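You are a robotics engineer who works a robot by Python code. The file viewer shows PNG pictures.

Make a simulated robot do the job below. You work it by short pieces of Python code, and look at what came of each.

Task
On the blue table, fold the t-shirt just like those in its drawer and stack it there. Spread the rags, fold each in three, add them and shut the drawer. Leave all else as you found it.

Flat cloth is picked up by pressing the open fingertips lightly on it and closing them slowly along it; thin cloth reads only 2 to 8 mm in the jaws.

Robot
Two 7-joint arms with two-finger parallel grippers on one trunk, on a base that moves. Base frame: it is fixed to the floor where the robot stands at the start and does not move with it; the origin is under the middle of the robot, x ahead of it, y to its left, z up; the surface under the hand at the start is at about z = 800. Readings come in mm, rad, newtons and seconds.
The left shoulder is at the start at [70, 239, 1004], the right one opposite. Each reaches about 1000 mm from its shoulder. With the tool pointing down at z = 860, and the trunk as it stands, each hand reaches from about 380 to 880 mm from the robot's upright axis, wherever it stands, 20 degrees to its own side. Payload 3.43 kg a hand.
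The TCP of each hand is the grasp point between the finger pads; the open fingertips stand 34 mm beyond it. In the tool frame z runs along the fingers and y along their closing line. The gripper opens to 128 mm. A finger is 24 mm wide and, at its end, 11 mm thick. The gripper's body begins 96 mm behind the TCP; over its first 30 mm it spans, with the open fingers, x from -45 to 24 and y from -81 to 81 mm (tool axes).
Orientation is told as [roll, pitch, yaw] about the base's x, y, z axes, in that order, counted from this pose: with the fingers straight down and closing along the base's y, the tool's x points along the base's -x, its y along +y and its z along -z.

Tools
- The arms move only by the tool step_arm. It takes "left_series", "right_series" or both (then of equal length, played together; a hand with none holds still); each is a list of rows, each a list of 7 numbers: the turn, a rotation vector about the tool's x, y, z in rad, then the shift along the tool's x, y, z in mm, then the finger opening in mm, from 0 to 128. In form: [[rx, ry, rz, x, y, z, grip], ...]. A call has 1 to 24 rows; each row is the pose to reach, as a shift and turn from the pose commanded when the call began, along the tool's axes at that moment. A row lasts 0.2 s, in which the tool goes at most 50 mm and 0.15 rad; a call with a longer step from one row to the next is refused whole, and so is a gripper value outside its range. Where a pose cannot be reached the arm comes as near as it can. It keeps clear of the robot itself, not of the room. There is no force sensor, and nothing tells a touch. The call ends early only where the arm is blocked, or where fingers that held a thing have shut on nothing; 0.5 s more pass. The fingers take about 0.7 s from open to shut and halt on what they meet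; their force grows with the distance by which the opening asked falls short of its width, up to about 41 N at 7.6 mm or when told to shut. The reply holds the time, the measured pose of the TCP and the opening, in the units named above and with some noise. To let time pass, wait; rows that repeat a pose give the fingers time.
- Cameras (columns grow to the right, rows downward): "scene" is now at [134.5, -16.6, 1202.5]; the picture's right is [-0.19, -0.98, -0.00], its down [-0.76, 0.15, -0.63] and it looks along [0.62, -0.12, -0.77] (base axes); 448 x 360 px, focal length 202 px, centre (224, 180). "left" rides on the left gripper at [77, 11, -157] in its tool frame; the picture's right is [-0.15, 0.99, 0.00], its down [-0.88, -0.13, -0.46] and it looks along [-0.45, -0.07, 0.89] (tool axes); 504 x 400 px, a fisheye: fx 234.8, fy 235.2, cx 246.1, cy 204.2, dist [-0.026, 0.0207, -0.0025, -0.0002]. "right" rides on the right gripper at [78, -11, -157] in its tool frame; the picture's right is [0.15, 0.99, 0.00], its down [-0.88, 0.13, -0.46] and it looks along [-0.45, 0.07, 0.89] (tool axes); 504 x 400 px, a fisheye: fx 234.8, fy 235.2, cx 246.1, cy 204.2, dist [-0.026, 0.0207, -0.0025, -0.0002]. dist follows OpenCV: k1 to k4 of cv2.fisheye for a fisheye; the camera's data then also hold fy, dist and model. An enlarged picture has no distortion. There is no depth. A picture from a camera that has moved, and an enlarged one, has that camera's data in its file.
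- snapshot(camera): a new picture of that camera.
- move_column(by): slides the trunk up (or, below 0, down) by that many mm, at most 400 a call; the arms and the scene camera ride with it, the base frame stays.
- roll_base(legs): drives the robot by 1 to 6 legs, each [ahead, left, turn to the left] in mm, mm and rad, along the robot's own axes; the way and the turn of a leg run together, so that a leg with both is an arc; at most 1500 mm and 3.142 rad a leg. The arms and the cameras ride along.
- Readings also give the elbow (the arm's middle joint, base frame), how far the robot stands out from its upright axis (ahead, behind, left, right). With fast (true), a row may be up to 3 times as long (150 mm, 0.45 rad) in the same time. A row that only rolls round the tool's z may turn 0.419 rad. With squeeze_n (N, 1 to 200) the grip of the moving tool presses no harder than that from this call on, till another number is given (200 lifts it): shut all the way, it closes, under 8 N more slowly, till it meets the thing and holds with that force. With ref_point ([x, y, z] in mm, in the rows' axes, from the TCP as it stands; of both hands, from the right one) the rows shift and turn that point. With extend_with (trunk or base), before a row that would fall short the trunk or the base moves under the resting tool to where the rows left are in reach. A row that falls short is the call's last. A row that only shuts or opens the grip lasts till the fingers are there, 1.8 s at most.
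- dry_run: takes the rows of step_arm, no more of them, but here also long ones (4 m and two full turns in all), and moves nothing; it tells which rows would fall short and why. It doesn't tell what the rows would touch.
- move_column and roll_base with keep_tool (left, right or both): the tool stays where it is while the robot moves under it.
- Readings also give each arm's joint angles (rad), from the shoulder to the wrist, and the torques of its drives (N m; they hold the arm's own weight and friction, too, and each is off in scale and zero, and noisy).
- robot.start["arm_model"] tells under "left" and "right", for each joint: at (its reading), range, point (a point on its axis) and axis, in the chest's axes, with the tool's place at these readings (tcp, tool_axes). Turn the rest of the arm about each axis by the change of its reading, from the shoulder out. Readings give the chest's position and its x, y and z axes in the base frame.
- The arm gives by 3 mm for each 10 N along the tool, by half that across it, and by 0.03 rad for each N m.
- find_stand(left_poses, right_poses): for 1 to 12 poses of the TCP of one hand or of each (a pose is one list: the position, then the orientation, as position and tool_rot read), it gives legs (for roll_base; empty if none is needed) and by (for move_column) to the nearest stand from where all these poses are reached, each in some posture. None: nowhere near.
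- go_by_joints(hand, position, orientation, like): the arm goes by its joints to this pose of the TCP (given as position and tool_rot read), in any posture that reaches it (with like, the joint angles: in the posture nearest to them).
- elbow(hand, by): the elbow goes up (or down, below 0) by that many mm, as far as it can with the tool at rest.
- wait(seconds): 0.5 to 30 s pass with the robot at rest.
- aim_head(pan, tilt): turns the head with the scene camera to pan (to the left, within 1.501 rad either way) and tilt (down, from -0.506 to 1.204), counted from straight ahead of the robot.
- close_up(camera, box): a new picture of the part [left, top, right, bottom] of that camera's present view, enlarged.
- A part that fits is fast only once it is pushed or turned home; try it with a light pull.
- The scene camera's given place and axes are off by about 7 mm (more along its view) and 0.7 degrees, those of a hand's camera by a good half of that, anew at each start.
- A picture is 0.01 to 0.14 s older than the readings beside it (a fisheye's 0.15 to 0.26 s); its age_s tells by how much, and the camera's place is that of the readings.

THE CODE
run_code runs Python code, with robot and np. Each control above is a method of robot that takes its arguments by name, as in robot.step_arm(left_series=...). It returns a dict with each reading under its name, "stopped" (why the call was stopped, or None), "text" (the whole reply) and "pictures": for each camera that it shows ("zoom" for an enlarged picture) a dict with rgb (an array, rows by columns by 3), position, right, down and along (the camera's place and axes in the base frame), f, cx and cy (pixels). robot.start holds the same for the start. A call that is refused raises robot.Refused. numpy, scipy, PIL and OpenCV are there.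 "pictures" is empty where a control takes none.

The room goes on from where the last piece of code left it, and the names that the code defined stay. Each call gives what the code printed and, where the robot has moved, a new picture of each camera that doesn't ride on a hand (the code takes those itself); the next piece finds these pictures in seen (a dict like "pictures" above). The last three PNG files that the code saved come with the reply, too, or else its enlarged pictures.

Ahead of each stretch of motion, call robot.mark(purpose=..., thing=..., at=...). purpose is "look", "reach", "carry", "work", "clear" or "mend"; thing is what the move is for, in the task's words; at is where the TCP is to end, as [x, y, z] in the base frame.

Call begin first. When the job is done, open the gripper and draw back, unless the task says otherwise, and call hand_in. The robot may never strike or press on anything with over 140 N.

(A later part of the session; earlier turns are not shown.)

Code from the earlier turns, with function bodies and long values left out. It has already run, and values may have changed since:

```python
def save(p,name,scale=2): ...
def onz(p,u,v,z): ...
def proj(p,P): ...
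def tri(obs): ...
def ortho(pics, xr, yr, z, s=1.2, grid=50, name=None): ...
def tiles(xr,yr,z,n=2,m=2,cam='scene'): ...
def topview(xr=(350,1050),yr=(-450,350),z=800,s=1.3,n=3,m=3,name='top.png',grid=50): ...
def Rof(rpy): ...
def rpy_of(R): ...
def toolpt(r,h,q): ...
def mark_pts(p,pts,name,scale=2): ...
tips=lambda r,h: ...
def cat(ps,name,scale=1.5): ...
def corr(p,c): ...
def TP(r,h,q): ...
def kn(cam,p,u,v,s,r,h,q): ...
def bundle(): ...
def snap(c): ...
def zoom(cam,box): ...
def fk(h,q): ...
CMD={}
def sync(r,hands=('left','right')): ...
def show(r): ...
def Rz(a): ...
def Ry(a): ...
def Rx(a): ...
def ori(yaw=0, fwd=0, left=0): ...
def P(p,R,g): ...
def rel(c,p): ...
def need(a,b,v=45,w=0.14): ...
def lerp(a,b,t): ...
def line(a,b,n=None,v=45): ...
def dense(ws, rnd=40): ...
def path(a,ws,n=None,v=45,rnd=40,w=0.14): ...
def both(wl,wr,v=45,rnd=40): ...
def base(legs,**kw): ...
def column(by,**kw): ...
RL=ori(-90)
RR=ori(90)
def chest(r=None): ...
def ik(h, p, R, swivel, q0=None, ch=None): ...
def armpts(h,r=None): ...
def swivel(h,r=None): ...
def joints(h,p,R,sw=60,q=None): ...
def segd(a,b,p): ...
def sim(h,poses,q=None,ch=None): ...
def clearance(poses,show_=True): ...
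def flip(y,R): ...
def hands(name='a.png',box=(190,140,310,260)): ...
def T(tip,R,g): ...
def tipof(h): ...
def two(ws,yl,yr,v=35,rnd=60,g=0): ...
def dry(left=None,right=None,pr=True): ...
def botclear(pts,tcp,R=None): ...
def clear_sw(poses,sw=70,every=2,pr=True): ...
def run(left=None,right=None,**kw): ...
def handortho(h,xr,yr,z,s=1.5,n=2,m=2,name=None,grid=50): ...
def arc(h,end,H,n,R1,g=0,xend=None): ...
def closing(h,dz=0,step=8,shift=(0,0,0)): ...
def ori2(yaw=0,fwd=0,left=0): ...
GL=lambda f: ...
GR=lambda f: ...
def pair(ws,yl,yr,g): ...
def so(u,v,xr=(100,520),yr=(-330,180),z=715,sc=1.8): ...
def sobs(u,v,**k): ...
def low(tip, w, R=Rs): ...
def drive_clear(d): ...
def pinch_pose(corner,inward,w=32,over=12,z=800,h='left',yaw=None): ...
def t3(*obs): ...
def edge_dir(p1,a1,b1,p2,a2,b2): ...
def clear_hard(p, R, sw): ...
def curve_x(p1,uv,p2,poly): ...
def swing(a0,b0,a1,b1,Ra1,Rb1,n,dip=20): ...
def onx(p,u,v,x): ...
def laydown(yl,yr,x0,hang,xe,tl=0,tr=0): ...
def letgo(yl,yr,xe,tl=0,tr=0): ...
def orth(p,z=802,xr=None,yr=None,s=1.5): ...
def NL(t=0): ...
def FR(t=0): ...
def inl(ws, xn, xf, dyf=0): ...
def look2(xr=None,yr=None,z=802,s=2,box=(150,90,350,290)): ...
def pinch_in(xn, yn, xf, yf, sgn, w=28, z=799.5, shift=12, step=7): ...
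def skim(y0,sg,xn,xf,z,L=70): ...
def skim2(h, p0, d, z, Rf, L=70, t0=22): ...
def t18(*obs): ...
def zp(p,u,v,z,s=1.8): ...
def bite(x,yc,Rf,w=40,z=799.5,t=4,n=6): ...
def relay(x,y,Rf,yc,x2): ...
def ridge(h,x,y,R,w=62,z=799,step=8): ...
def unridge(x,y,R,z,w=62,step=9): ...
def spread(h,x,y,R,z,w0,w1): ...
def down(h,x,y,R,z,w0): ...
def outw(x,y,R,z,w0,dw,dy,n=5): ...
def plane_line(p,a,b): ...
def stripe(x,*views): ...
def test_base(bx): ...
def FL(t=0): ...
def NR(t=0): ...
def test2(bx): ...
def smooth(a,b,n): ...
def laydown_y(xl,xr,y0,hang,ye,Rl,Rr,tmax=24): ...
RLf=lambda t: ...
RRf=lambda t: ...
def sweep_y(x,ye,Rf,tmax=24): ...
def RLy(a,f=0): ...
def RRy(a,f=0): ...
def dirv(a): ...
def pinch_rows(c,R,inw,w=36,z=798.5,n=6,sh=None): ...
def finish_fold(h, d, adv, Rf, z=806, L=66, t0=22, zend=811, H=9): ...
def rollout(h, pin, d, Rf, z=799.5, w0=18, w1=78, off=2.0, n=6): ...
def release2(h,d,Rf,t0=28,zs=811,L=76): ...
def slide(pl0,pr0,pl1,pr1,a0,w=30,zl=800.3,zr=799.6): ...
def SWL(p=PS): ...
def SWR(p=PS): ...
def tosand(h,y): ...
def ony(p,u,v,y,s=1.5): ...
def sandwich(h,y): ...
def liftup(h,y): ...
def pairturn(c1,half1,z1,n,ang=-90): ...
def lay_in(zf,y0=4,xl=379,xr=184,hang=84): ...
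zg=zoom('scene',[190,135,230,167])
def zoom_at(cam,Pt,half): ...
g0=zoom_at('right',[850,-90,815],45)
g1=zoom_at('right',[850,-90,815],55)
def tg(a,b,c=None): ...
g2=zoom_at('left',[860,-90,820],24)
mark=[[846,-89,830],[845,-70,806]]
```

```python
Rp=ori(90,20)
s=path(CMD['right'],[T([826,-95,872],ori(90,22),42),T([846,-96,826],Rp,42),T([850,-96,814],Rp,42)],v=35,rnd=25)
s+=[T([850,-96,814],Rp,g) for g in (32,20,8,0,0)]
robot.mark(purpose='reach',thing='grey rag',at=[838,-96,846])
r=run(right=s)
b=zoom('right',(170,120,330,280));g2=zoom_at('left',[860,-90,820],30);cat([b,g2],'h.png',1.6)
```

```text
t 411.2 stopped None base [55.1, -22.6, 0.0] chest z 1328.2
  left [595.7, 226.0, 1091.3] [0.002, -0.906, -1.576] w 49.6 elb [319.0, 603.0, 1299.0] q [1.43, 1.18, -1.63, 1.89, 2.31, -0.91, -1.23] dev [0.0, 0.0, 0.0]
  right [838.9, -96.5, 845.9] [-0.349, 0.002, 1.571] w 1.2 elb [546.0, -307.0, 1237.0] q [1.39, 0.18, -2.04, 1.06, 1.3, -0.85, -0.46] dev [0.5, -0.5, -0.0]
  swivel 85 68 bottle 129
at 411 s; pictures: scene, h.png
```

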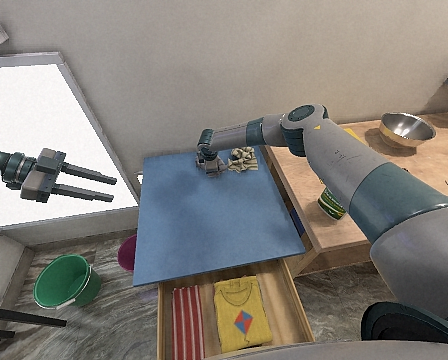

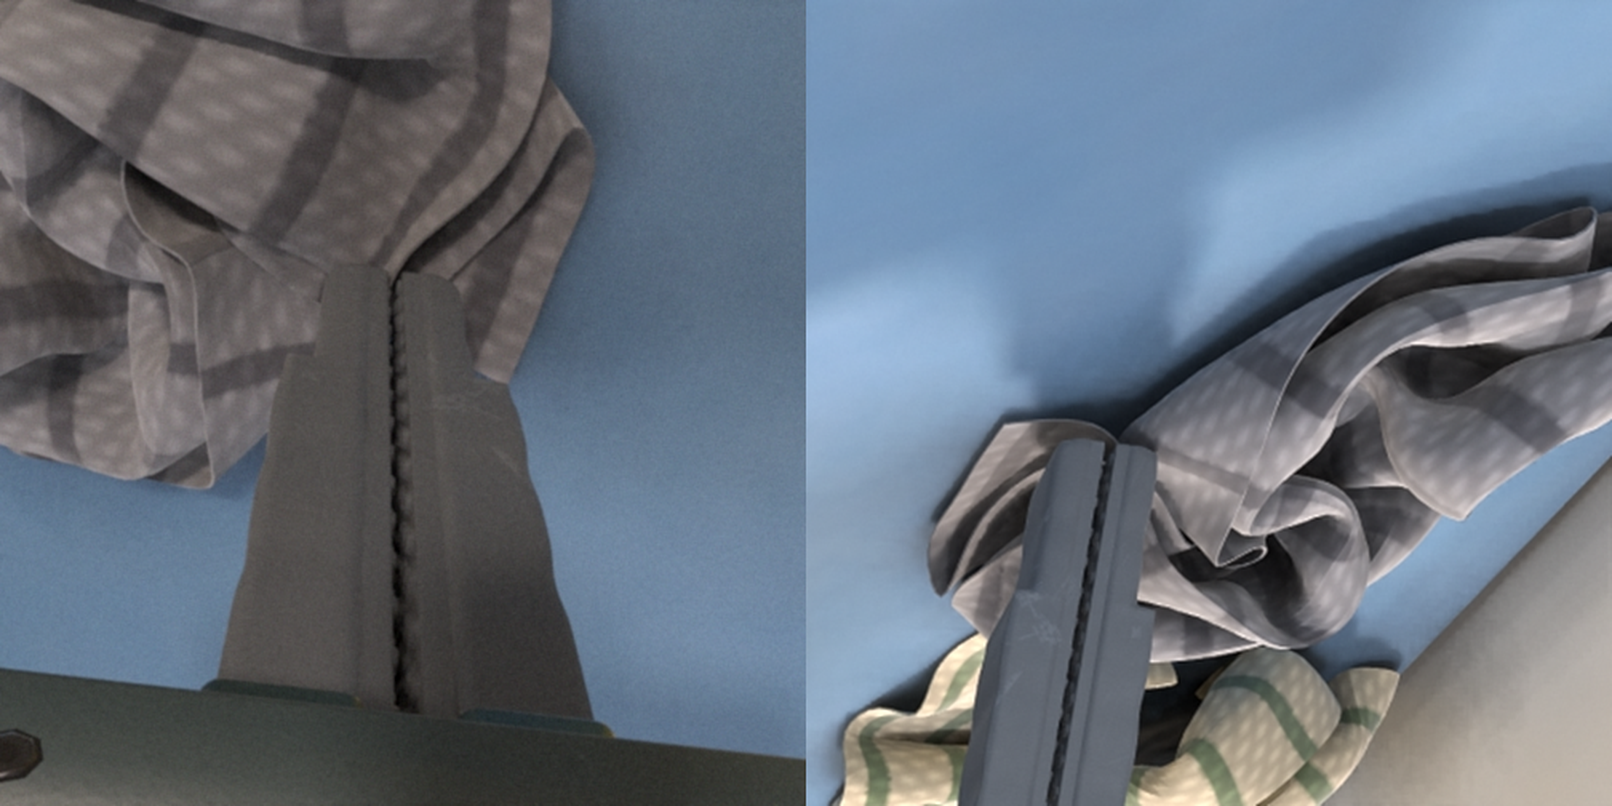

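```python
s=path(CMD['right'],[T([840,-85,900],Rp,0),T([760,-50,1080],ori(90,10),0),T([620,-20,1270],RR,0)],v=38,rnd=120)
s=s[:-2]+smooth(s[-3],s[-1],4)
robot.mark(purpose='work',thing='shake out the grey rag',at=[620,-20,1304])
r=run(right=s)
robot.wait(seconds=1.5)
zs=zoom('scene',[135,95,265,245]);pl=zoom('left',(150,50,360,260));pr=zoom('right',(160,100,340,280));save(zs,'zs.png',2);save(pl,'zl.png',2);save(pr,'zr.png',1.6)
```

```text
t 415.4 stopped None base [55.1, -22.6, 0.0] chest z 1328.6
  left [595.6, 226.0, 1091.4] [0.002, -0.906, -1.576] w 49.6 elb [320.0, 603.0, 1299.0] q [1.43, 1.18, -1.63, 1.88, 2.31, -0.91, -1.23] dev [-0.1, 0.0, 0.1]
  right [619.5, -20.0, 1304.1] [-0.002, -0.002, 1.571] w 1.2 elb [501.0, -342.0, 1527.0] q [2.07, 0.26, -1.69, 1.61, 2.05, -1.57, -0.25] dev [-0.5, 0.0, 0.1]
  swivel 85 72 bottle 324
at 417 s; pictures: scene, zs.png, zl.png, zr.png
```

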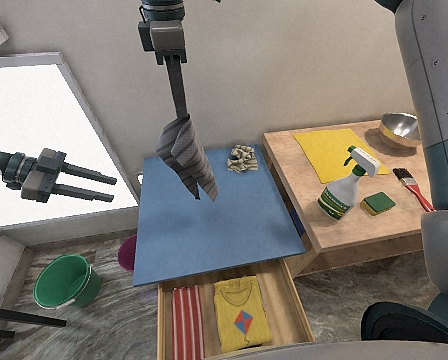

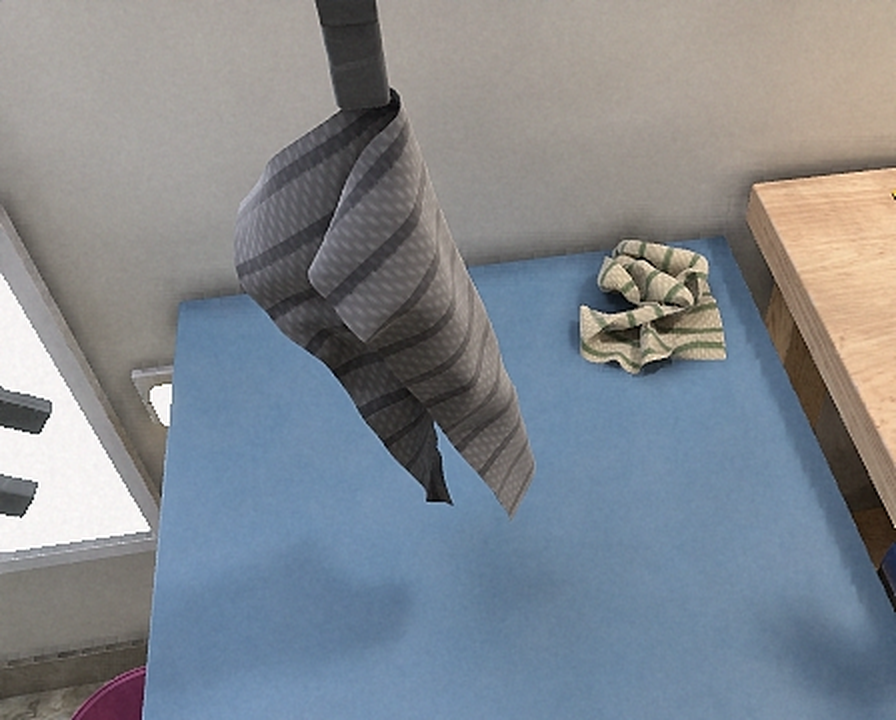

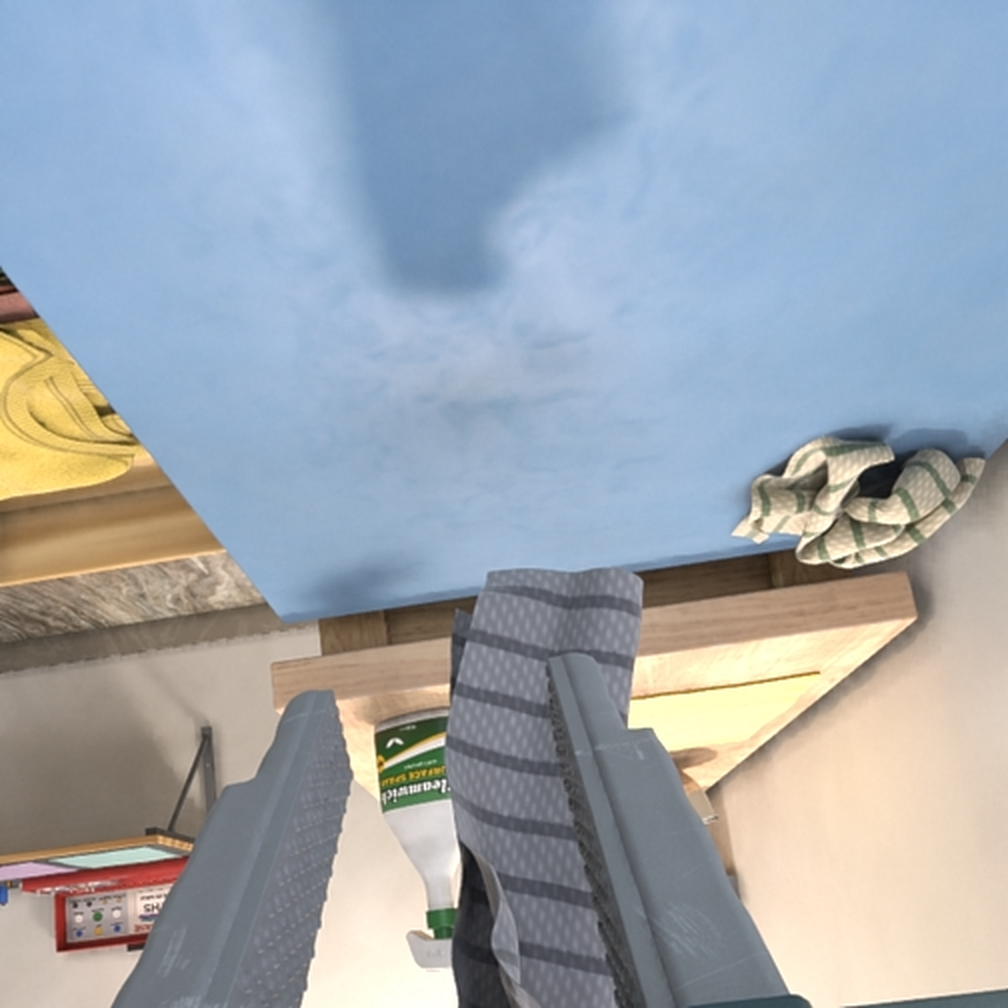

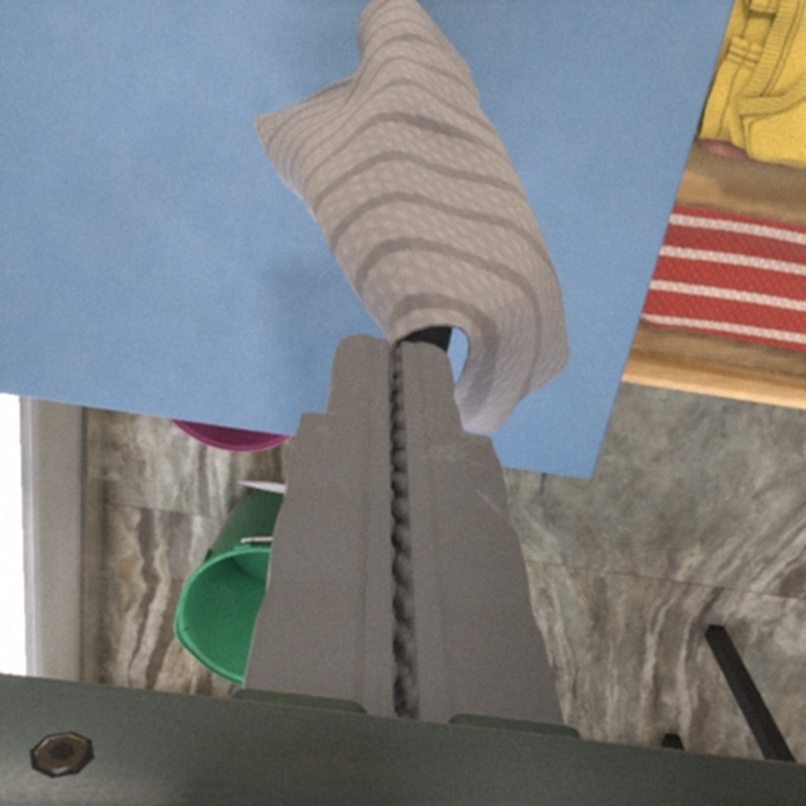

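```python
zs=zoom('scene',[152,110,212,175]);save(zs,'zs.png',2.2)
zl=zoom('left',(205,195,300,290));save(zl,'zl.png',2)
zr=zoom('right',(200,180,300,280));save(zr,'zr.png',1.6)
```

```text
at 419 s; pictures: zs.png, zl.png, zr.png
```

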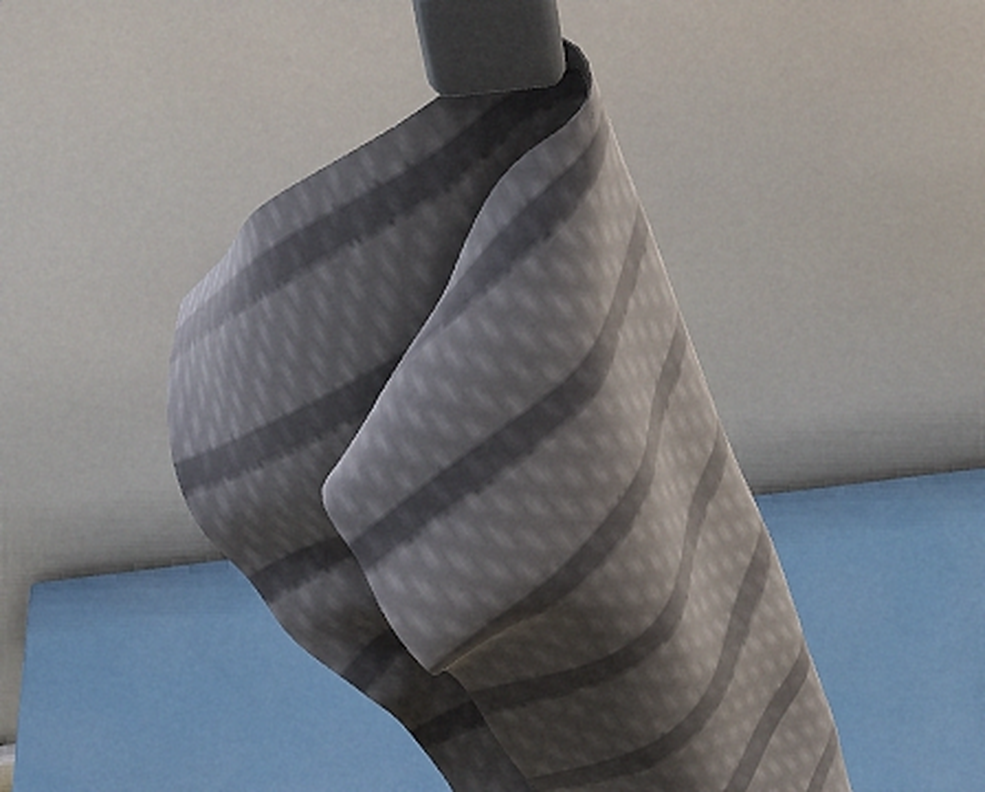

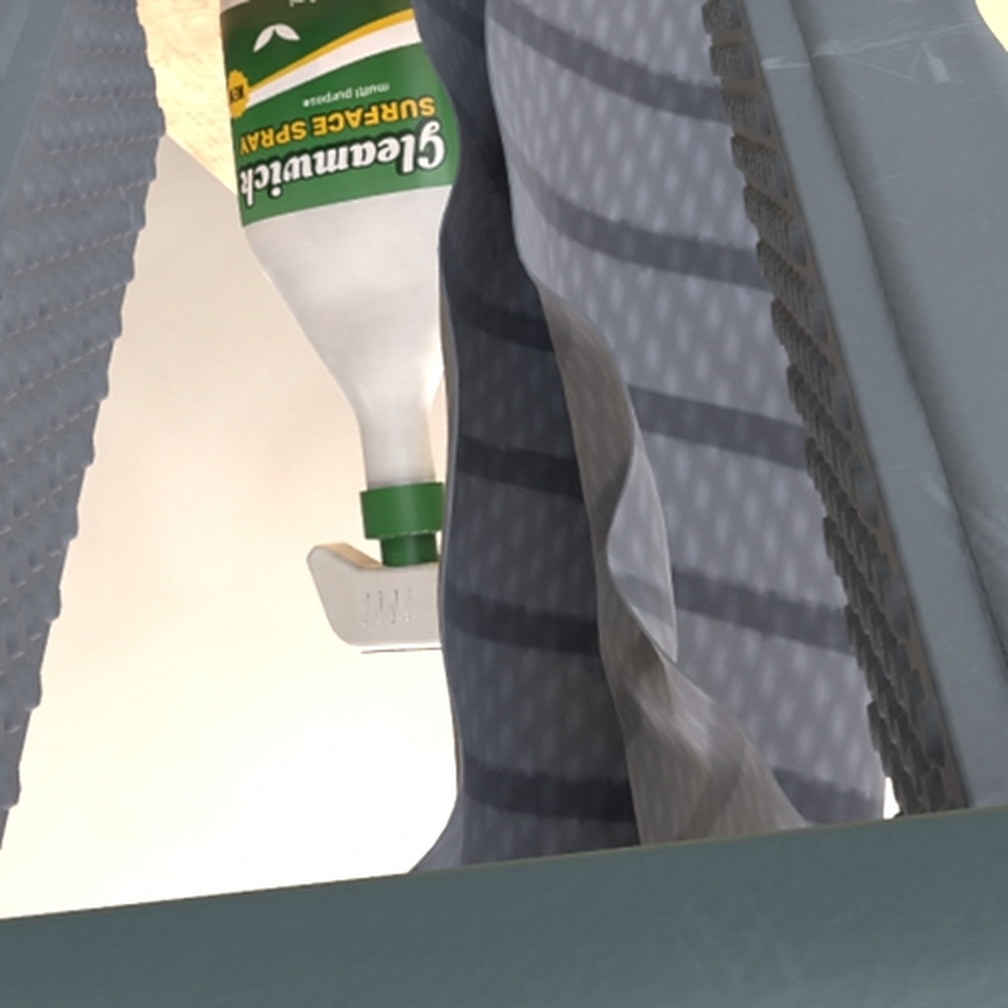

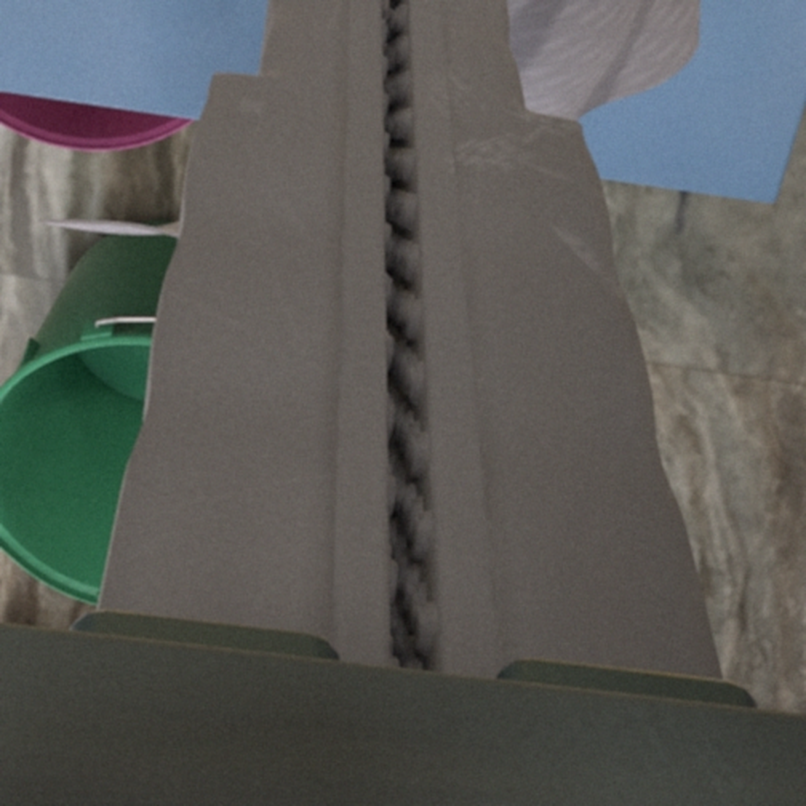

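```python
zl0=zl;zs0=zs
Lg2=ori(-90,0,-60)
robot.mark(purpose='reach',thing='corner of the grey rag',at=[598,150,1205])
r=run(left=smooth(CMD['left'],T([598,125,1185],Lg2,50),5))
zl=zoom('left',(180,130,330,280));save(zl,'zl.png',2)
zs=zoom('scene',[135,100,215,180]);save(zs,'zs.png',2)
```

```text
t 420.5 stopped None base [55.1, -22.6, 0.0] chest z 1327.4
  left [597.8, 154.5, 1202.0] [-0.003, -1.049, -1.567] w 49.6 elb [347.0, 589.0, 1321.0] q [1.54, 1.12, -1.54, 1.97, 2.4, -0.86, -1.05] dev [-0.2, 0.1, 0.0]
  right [618.8, -20.5, 1304.2] [-0.002, -0.002, 1.571] w 1.2 elb [500.0, -342.0, 1527.0] q [2.07, 0.26, -1.69, 1.61, 2.05, -1.57, -0.25] dev [-1.2, -0.5, 0.2]
  swivel 91 72 bottle 324
at 421 s; pictures: scene, zl.png, zs.png
```

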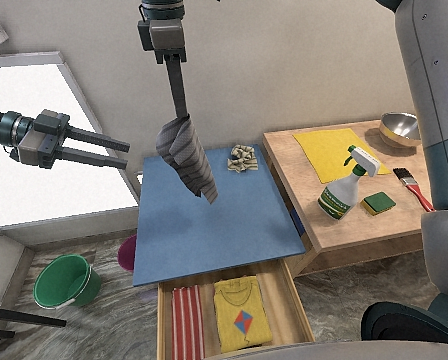

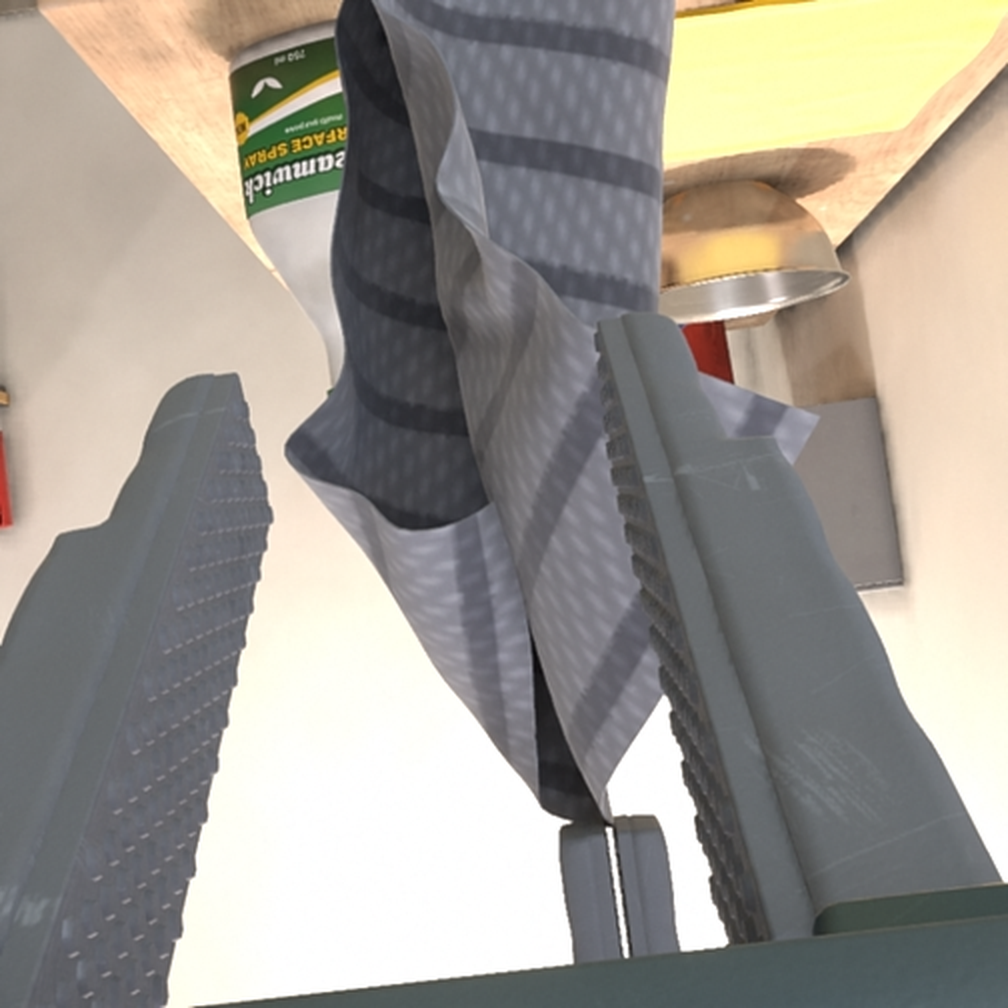

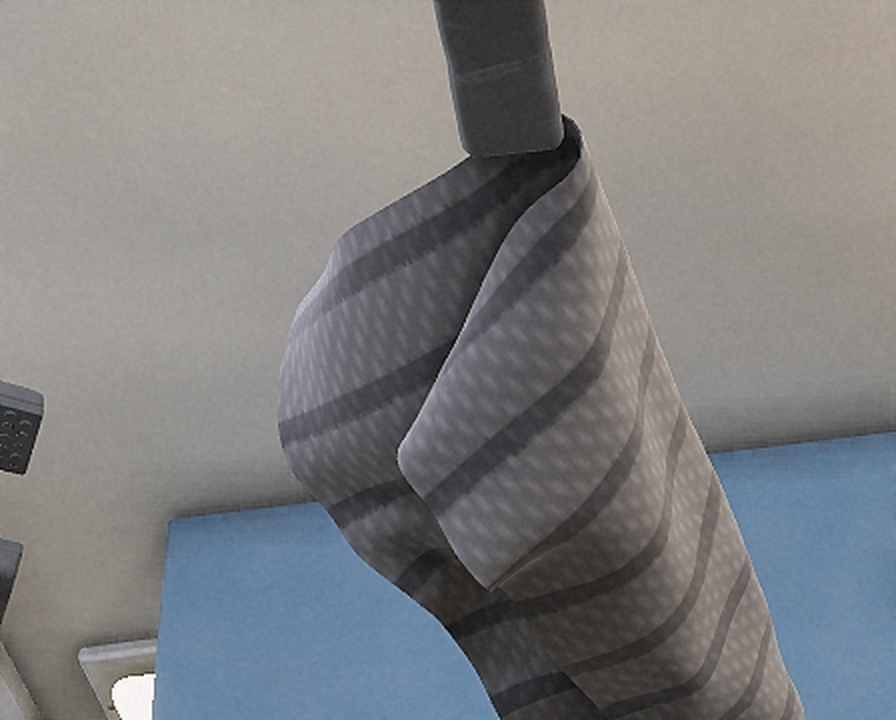

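```python
zr=zoom('right',(200,180,300,280));save(zr,'zr.png',1.6)
print(tri([(zl,820/2,415/2),(zr,48/1.6,225/1.6)]),tri([(zl,765/2,398/2),(zr,115/1.6,228/1.6)]))
print(tipof('right'))
```

```text
(array([ 665. ,   58.8, 1185.8]), [0.1, 0.1]) (array([ 654.5,   60.4, 1181.3]), [0.7, 0.7])
[ 620.  -20. 1270.]
at 421 s; pictures: zr.png
```

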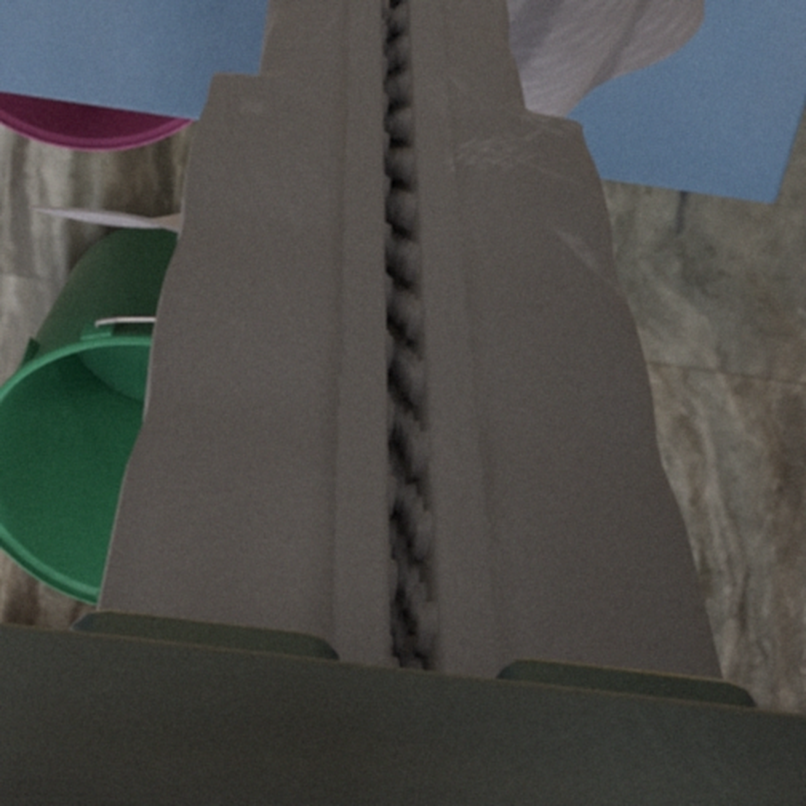

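```python
robot.mark(purpose='reach',thing='corner of the grey rag',at=[598,80,1195])
r=run(right=smooth(CMD['right'],T([673,5,1270],ori(175),0),14))
robot.wait(seconds=2)
zl=zoom('left',(180,130,330,280));save(zl,'zl.png',2)
zs=zoom('scene',[120,100,200,180]);save(zs,'zs.png',2)
```

```text
t 424.6 stopped None base [55.1, -22.6, 0.0] chest z 1328.0
  left [597.7, 153.7, 1202.0] [-0.003, -1.049, -1.569] w 49.6 elb [347.0, 589.0, 1322.1] q [1.54, 1.12, -1.54, 1.97, 2.4, -0.86, -1.05] dev [-0.3, -0.7, 0.0]
  right [672.3, 4.2, 1304.6] [0.002, 0.0, 3.053] w 1.2 elb [530.0, -300.0, 1476.0] q [1.92, 0.17, -1.52, 1.37, 1.88, -1.74, -1.81] dev [-0.7, -0.8, 0.6]
  swivel 91 84 bottle 305
at 427 s; pictures: scene, zl.png, zs.png
```

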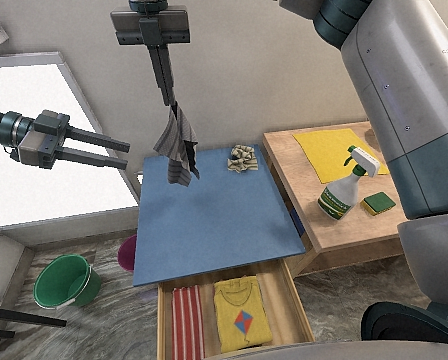

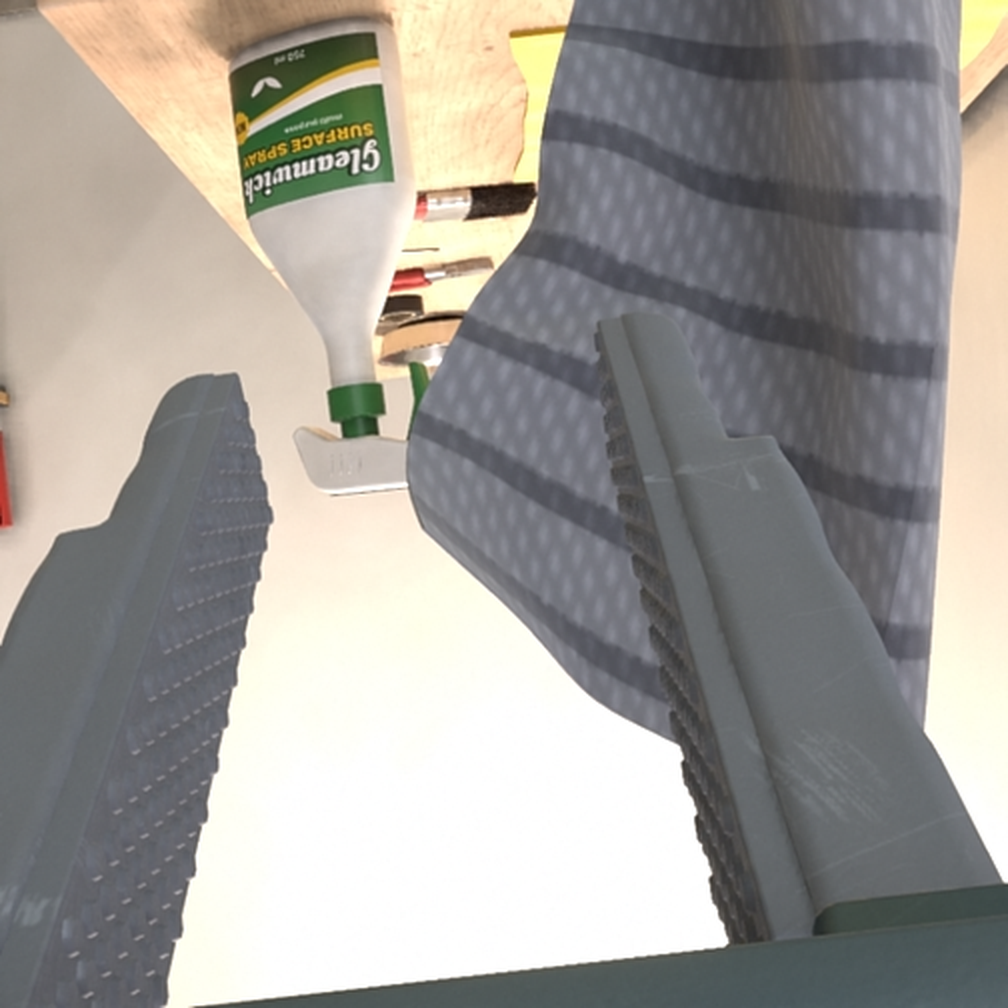

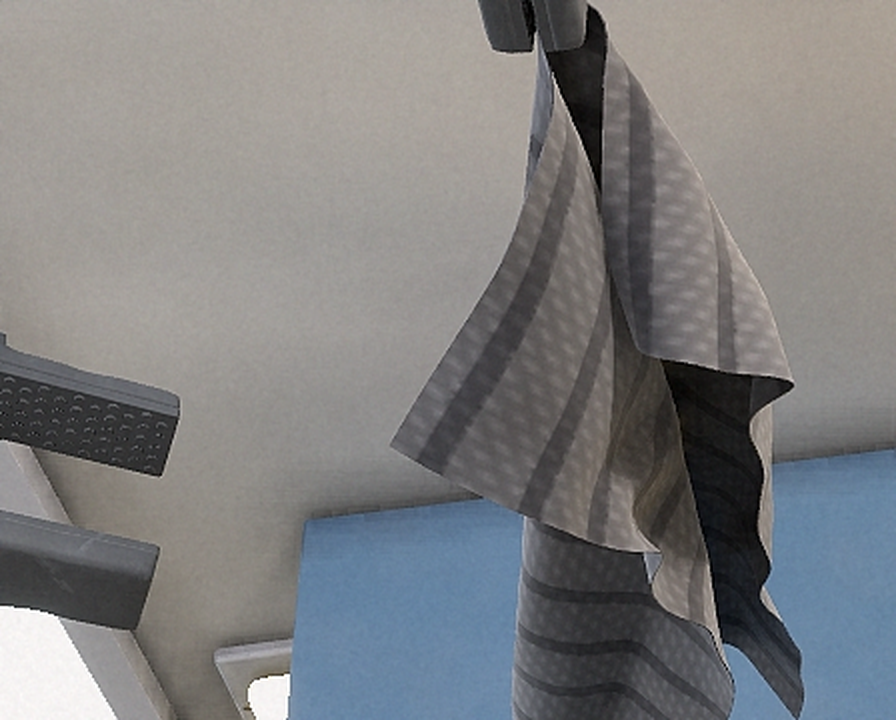

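```python
zl=zoom('left',(205,170,285,250));zs=zoom('scene',[120,100,200,180]);cat([zl,zs],'h.png',2)
```

```text
at 428 s; pictures: h.png
```

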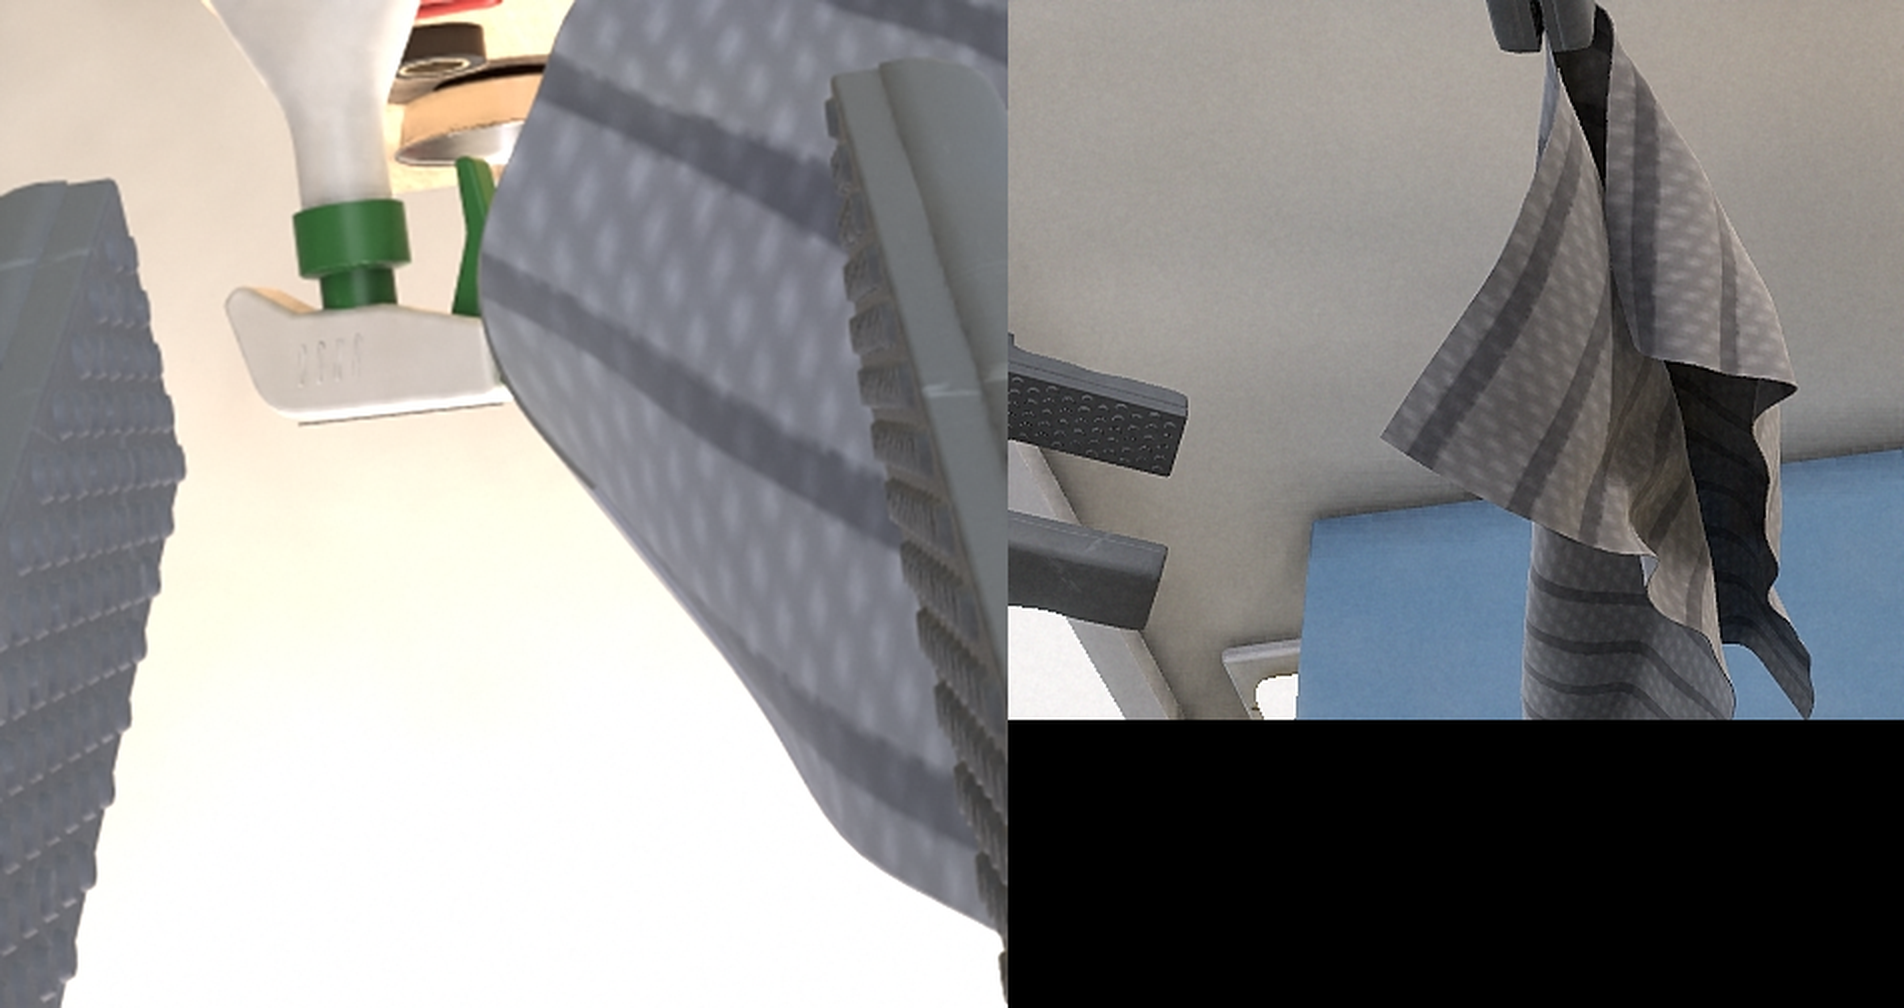

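```python
C=t3((zl,594,488),(zs,372,437));print(C,t3((zl,492,290),(zs,512,512)))
Rg_=ori(-90,0,-64);tip=C[0]+24*Rg_[:,2]-9*Rg_[:,0]+[-2,0,0];print(tip)
assert C[1][0]<3 and abs(tip[0]-602)<20 and abs(tip[2]-1182)<20
robot.mark(purpose='reach',thing='corner of the grey rag',at=list(T(tip,Rg_,0)[0]))
r=run(left=smooth(CMD['left'],T(tip,Rg_,40),4)+[T(tip,Rg_,g) for g in (24,8,0,0)])
zl=zoom('left',(190,140,310,260));zs=zoom('scene',[130,100,210,180]);cat([zl,zs],'h.png',1.6)
```

```text
(array([ 599.7,   62.5, 1198.6]), [0.4, 0.4]) (array([ 589.7,   30.3, 1175.1]), [0.4, 0.4])
[ 597.7          36.98360257 1196.16823889]
t 429.8 stopped None base [55.1, -22.6, 0.0] chest z 1326.7
  left [597.8, 66.8, 1210.9] [-0.004, -1.115, -1.571] w 1.9 elb [398.0, 553.0, 1320.0] q [1.54, 0.97, -1.56, 2.02, 2.35, -0.67, -0.92] dev [0.1, -0.7, -0.2]
  right [672.3, 4.4, 1304.7] [0.002, 0.0, 3.051] w 1.2 elb [530.0, -299.0, 1475.0] q [1.92, 0.17, -1.52, 1.37, 1.89, -1.74, -1.81] dev [-0.7, -0.6, 0.7]
  swivel 90 84 bottle 305
at 430 s; pictures: scene, h.png
```

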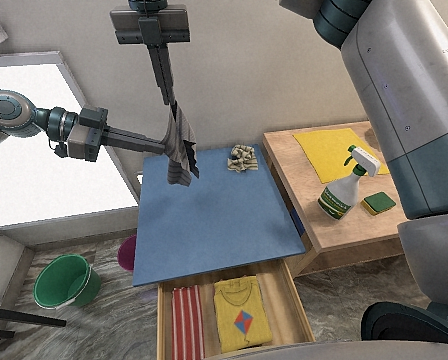

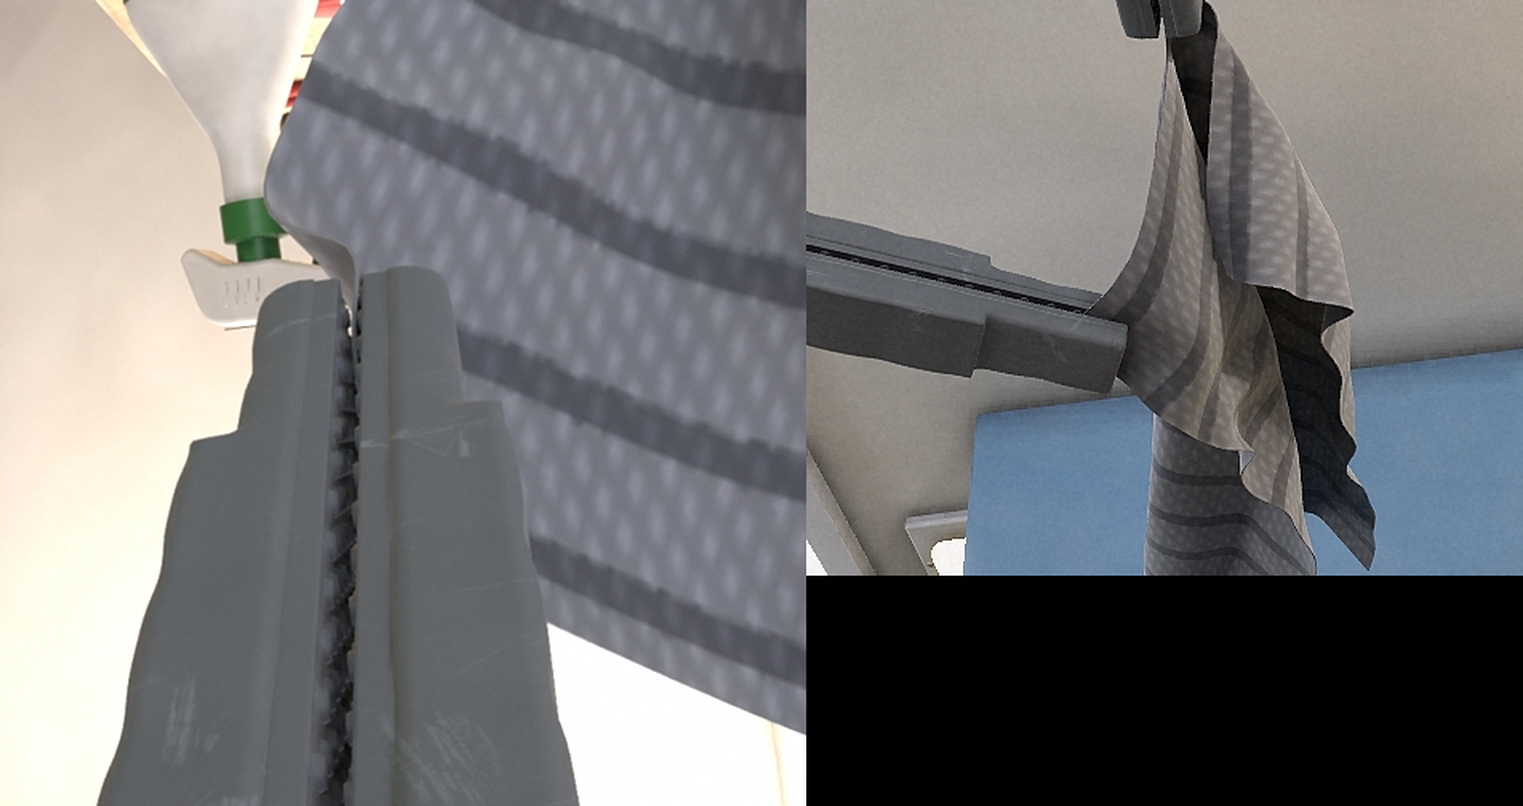

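```python
wl=[T([600,70,1240],ori(-90,0,-52),0),T([612,130,1310],ori(-90,0,-22),0),T([620,170,1350],RL,0)]
wr=[T([668,-5,1268],ori(170),30),T([655,-60,1262],ori(140,0,10),44),T([630,-50,1215],ori(100,0,38),50),T([620,-10,1180],ori(90,0,55),50)]
S=both(wl,wr,v=35,rnd=50);S['left']=S['left']+[S['left'][-1]];S['right']=[P(CMD['right'][0],CMD['right'][1],24)]+S['right']
print(len(S['left']),[int(np.linalg.norm((l[0]-130*l[1][:,2])-(q[0]-130*q[1][:,2]))) for l,q in zip(S['left'],S['right'])],[clear_hard(p[0],p[1],100)[0] for p in S['right'][::3]])
robot.mark(purpose='reach',thing='second corner of the grey rag',at=[620,-38,1200])
r=run(**S)
robot.wait(seconds=2)
zr=zoom('right',[180,70,330,260]);zs=zoom('scene',[70,90,200,230]);zl=zoom('left',[180,100,320,240])
save(zr,'zr.png',2);save(zs,'zs.png',2);save(zl,'zl.png',1.8)
```

```text
14 [243, 244, 254, 266, 278, 290, 302, 314, 327, 340, 354, 367, 381, 395] [266, 227, 192, 152, 98]
t 434.5 stopped None base [55.1, -22.6, 0.0] chest z 1328.7
  left [619.7, 167.4, 1384.5] [-0.002, 0.002, -1.571] w 1.9 elb [419.0, 436.0, 1560.0] q [2.26, 0.61, -1.8, 1.66, 2.14, -1.71, -0.55] dev [-0.3, -2.6, 0.5]
  right [619.7, -39.4, 1200.0] [0.004, -0.962, 1.571] w 48.0 elb [460.0, -532.0, 1310.0] q [1.5, 0.76, -1.45, 1.96, 2.0, -0.78, -0.56] dev [-0.3, -1.5, 0.5]
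  swivel 76 95 bottle 103
at 437 s; pictures: scene, zr.png, zs.png, zl.png
```

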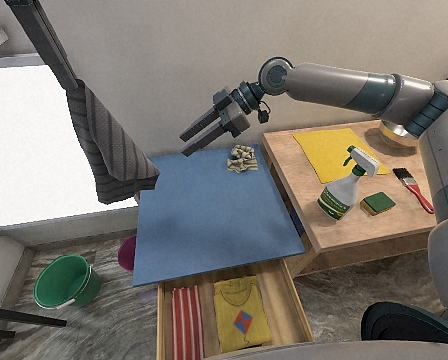

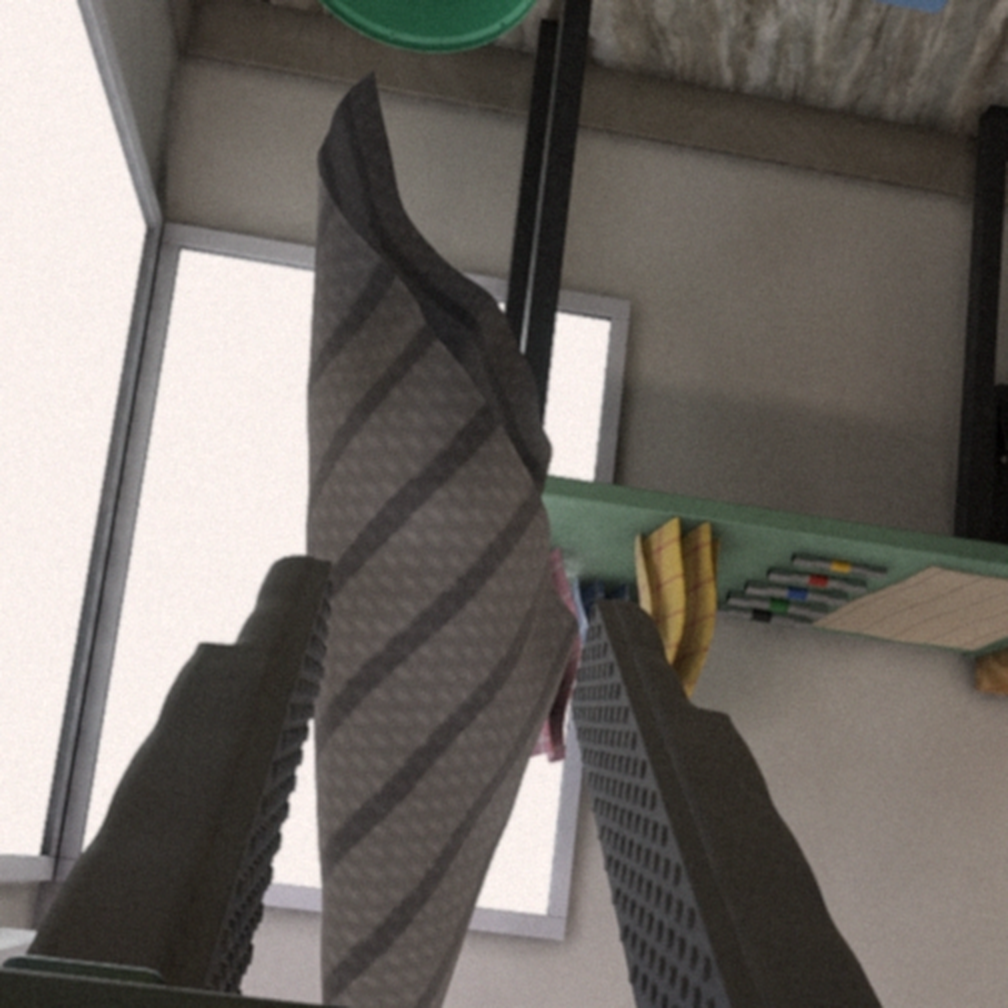

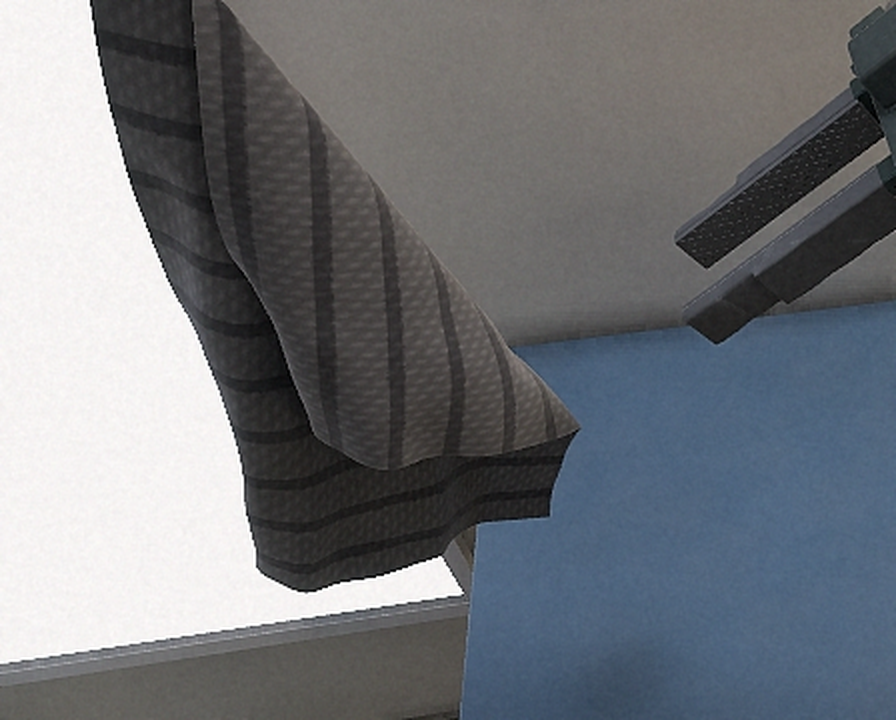

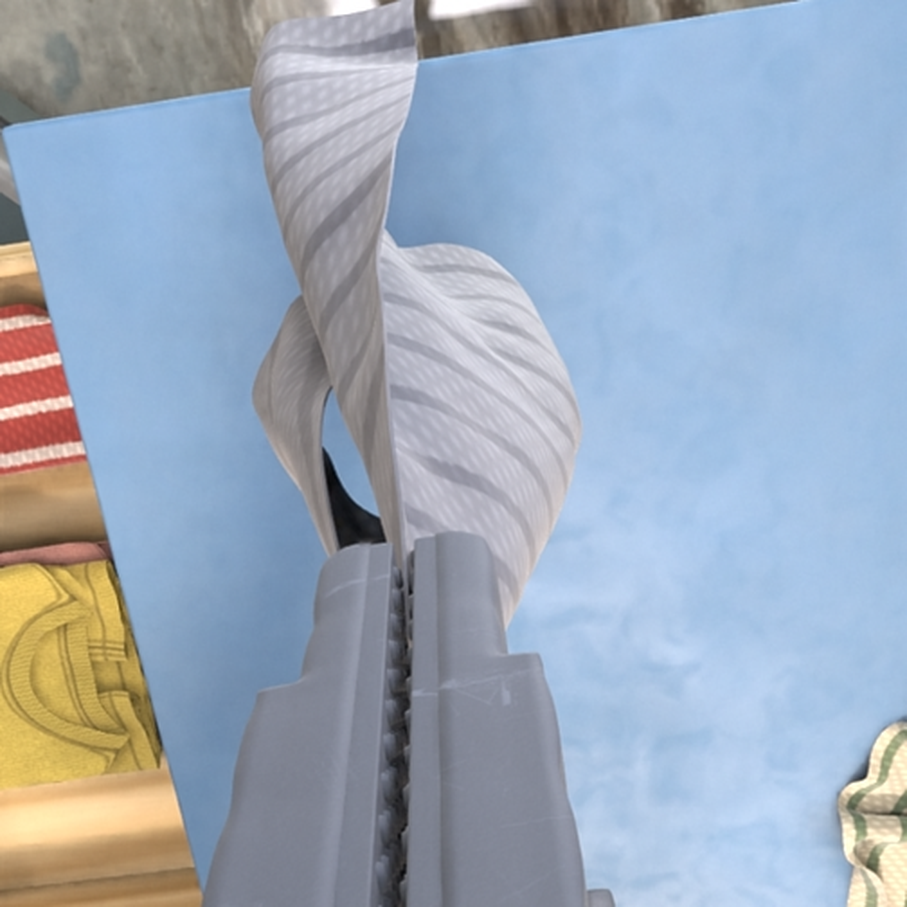

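```python
zl=zoom('left',[190,75,290,175]);zs=zoom('scene',[85,160,165,215]);cat([zl,zs],'h.png',1.8)
```

```text
at 438 s; pictures: h.png
```

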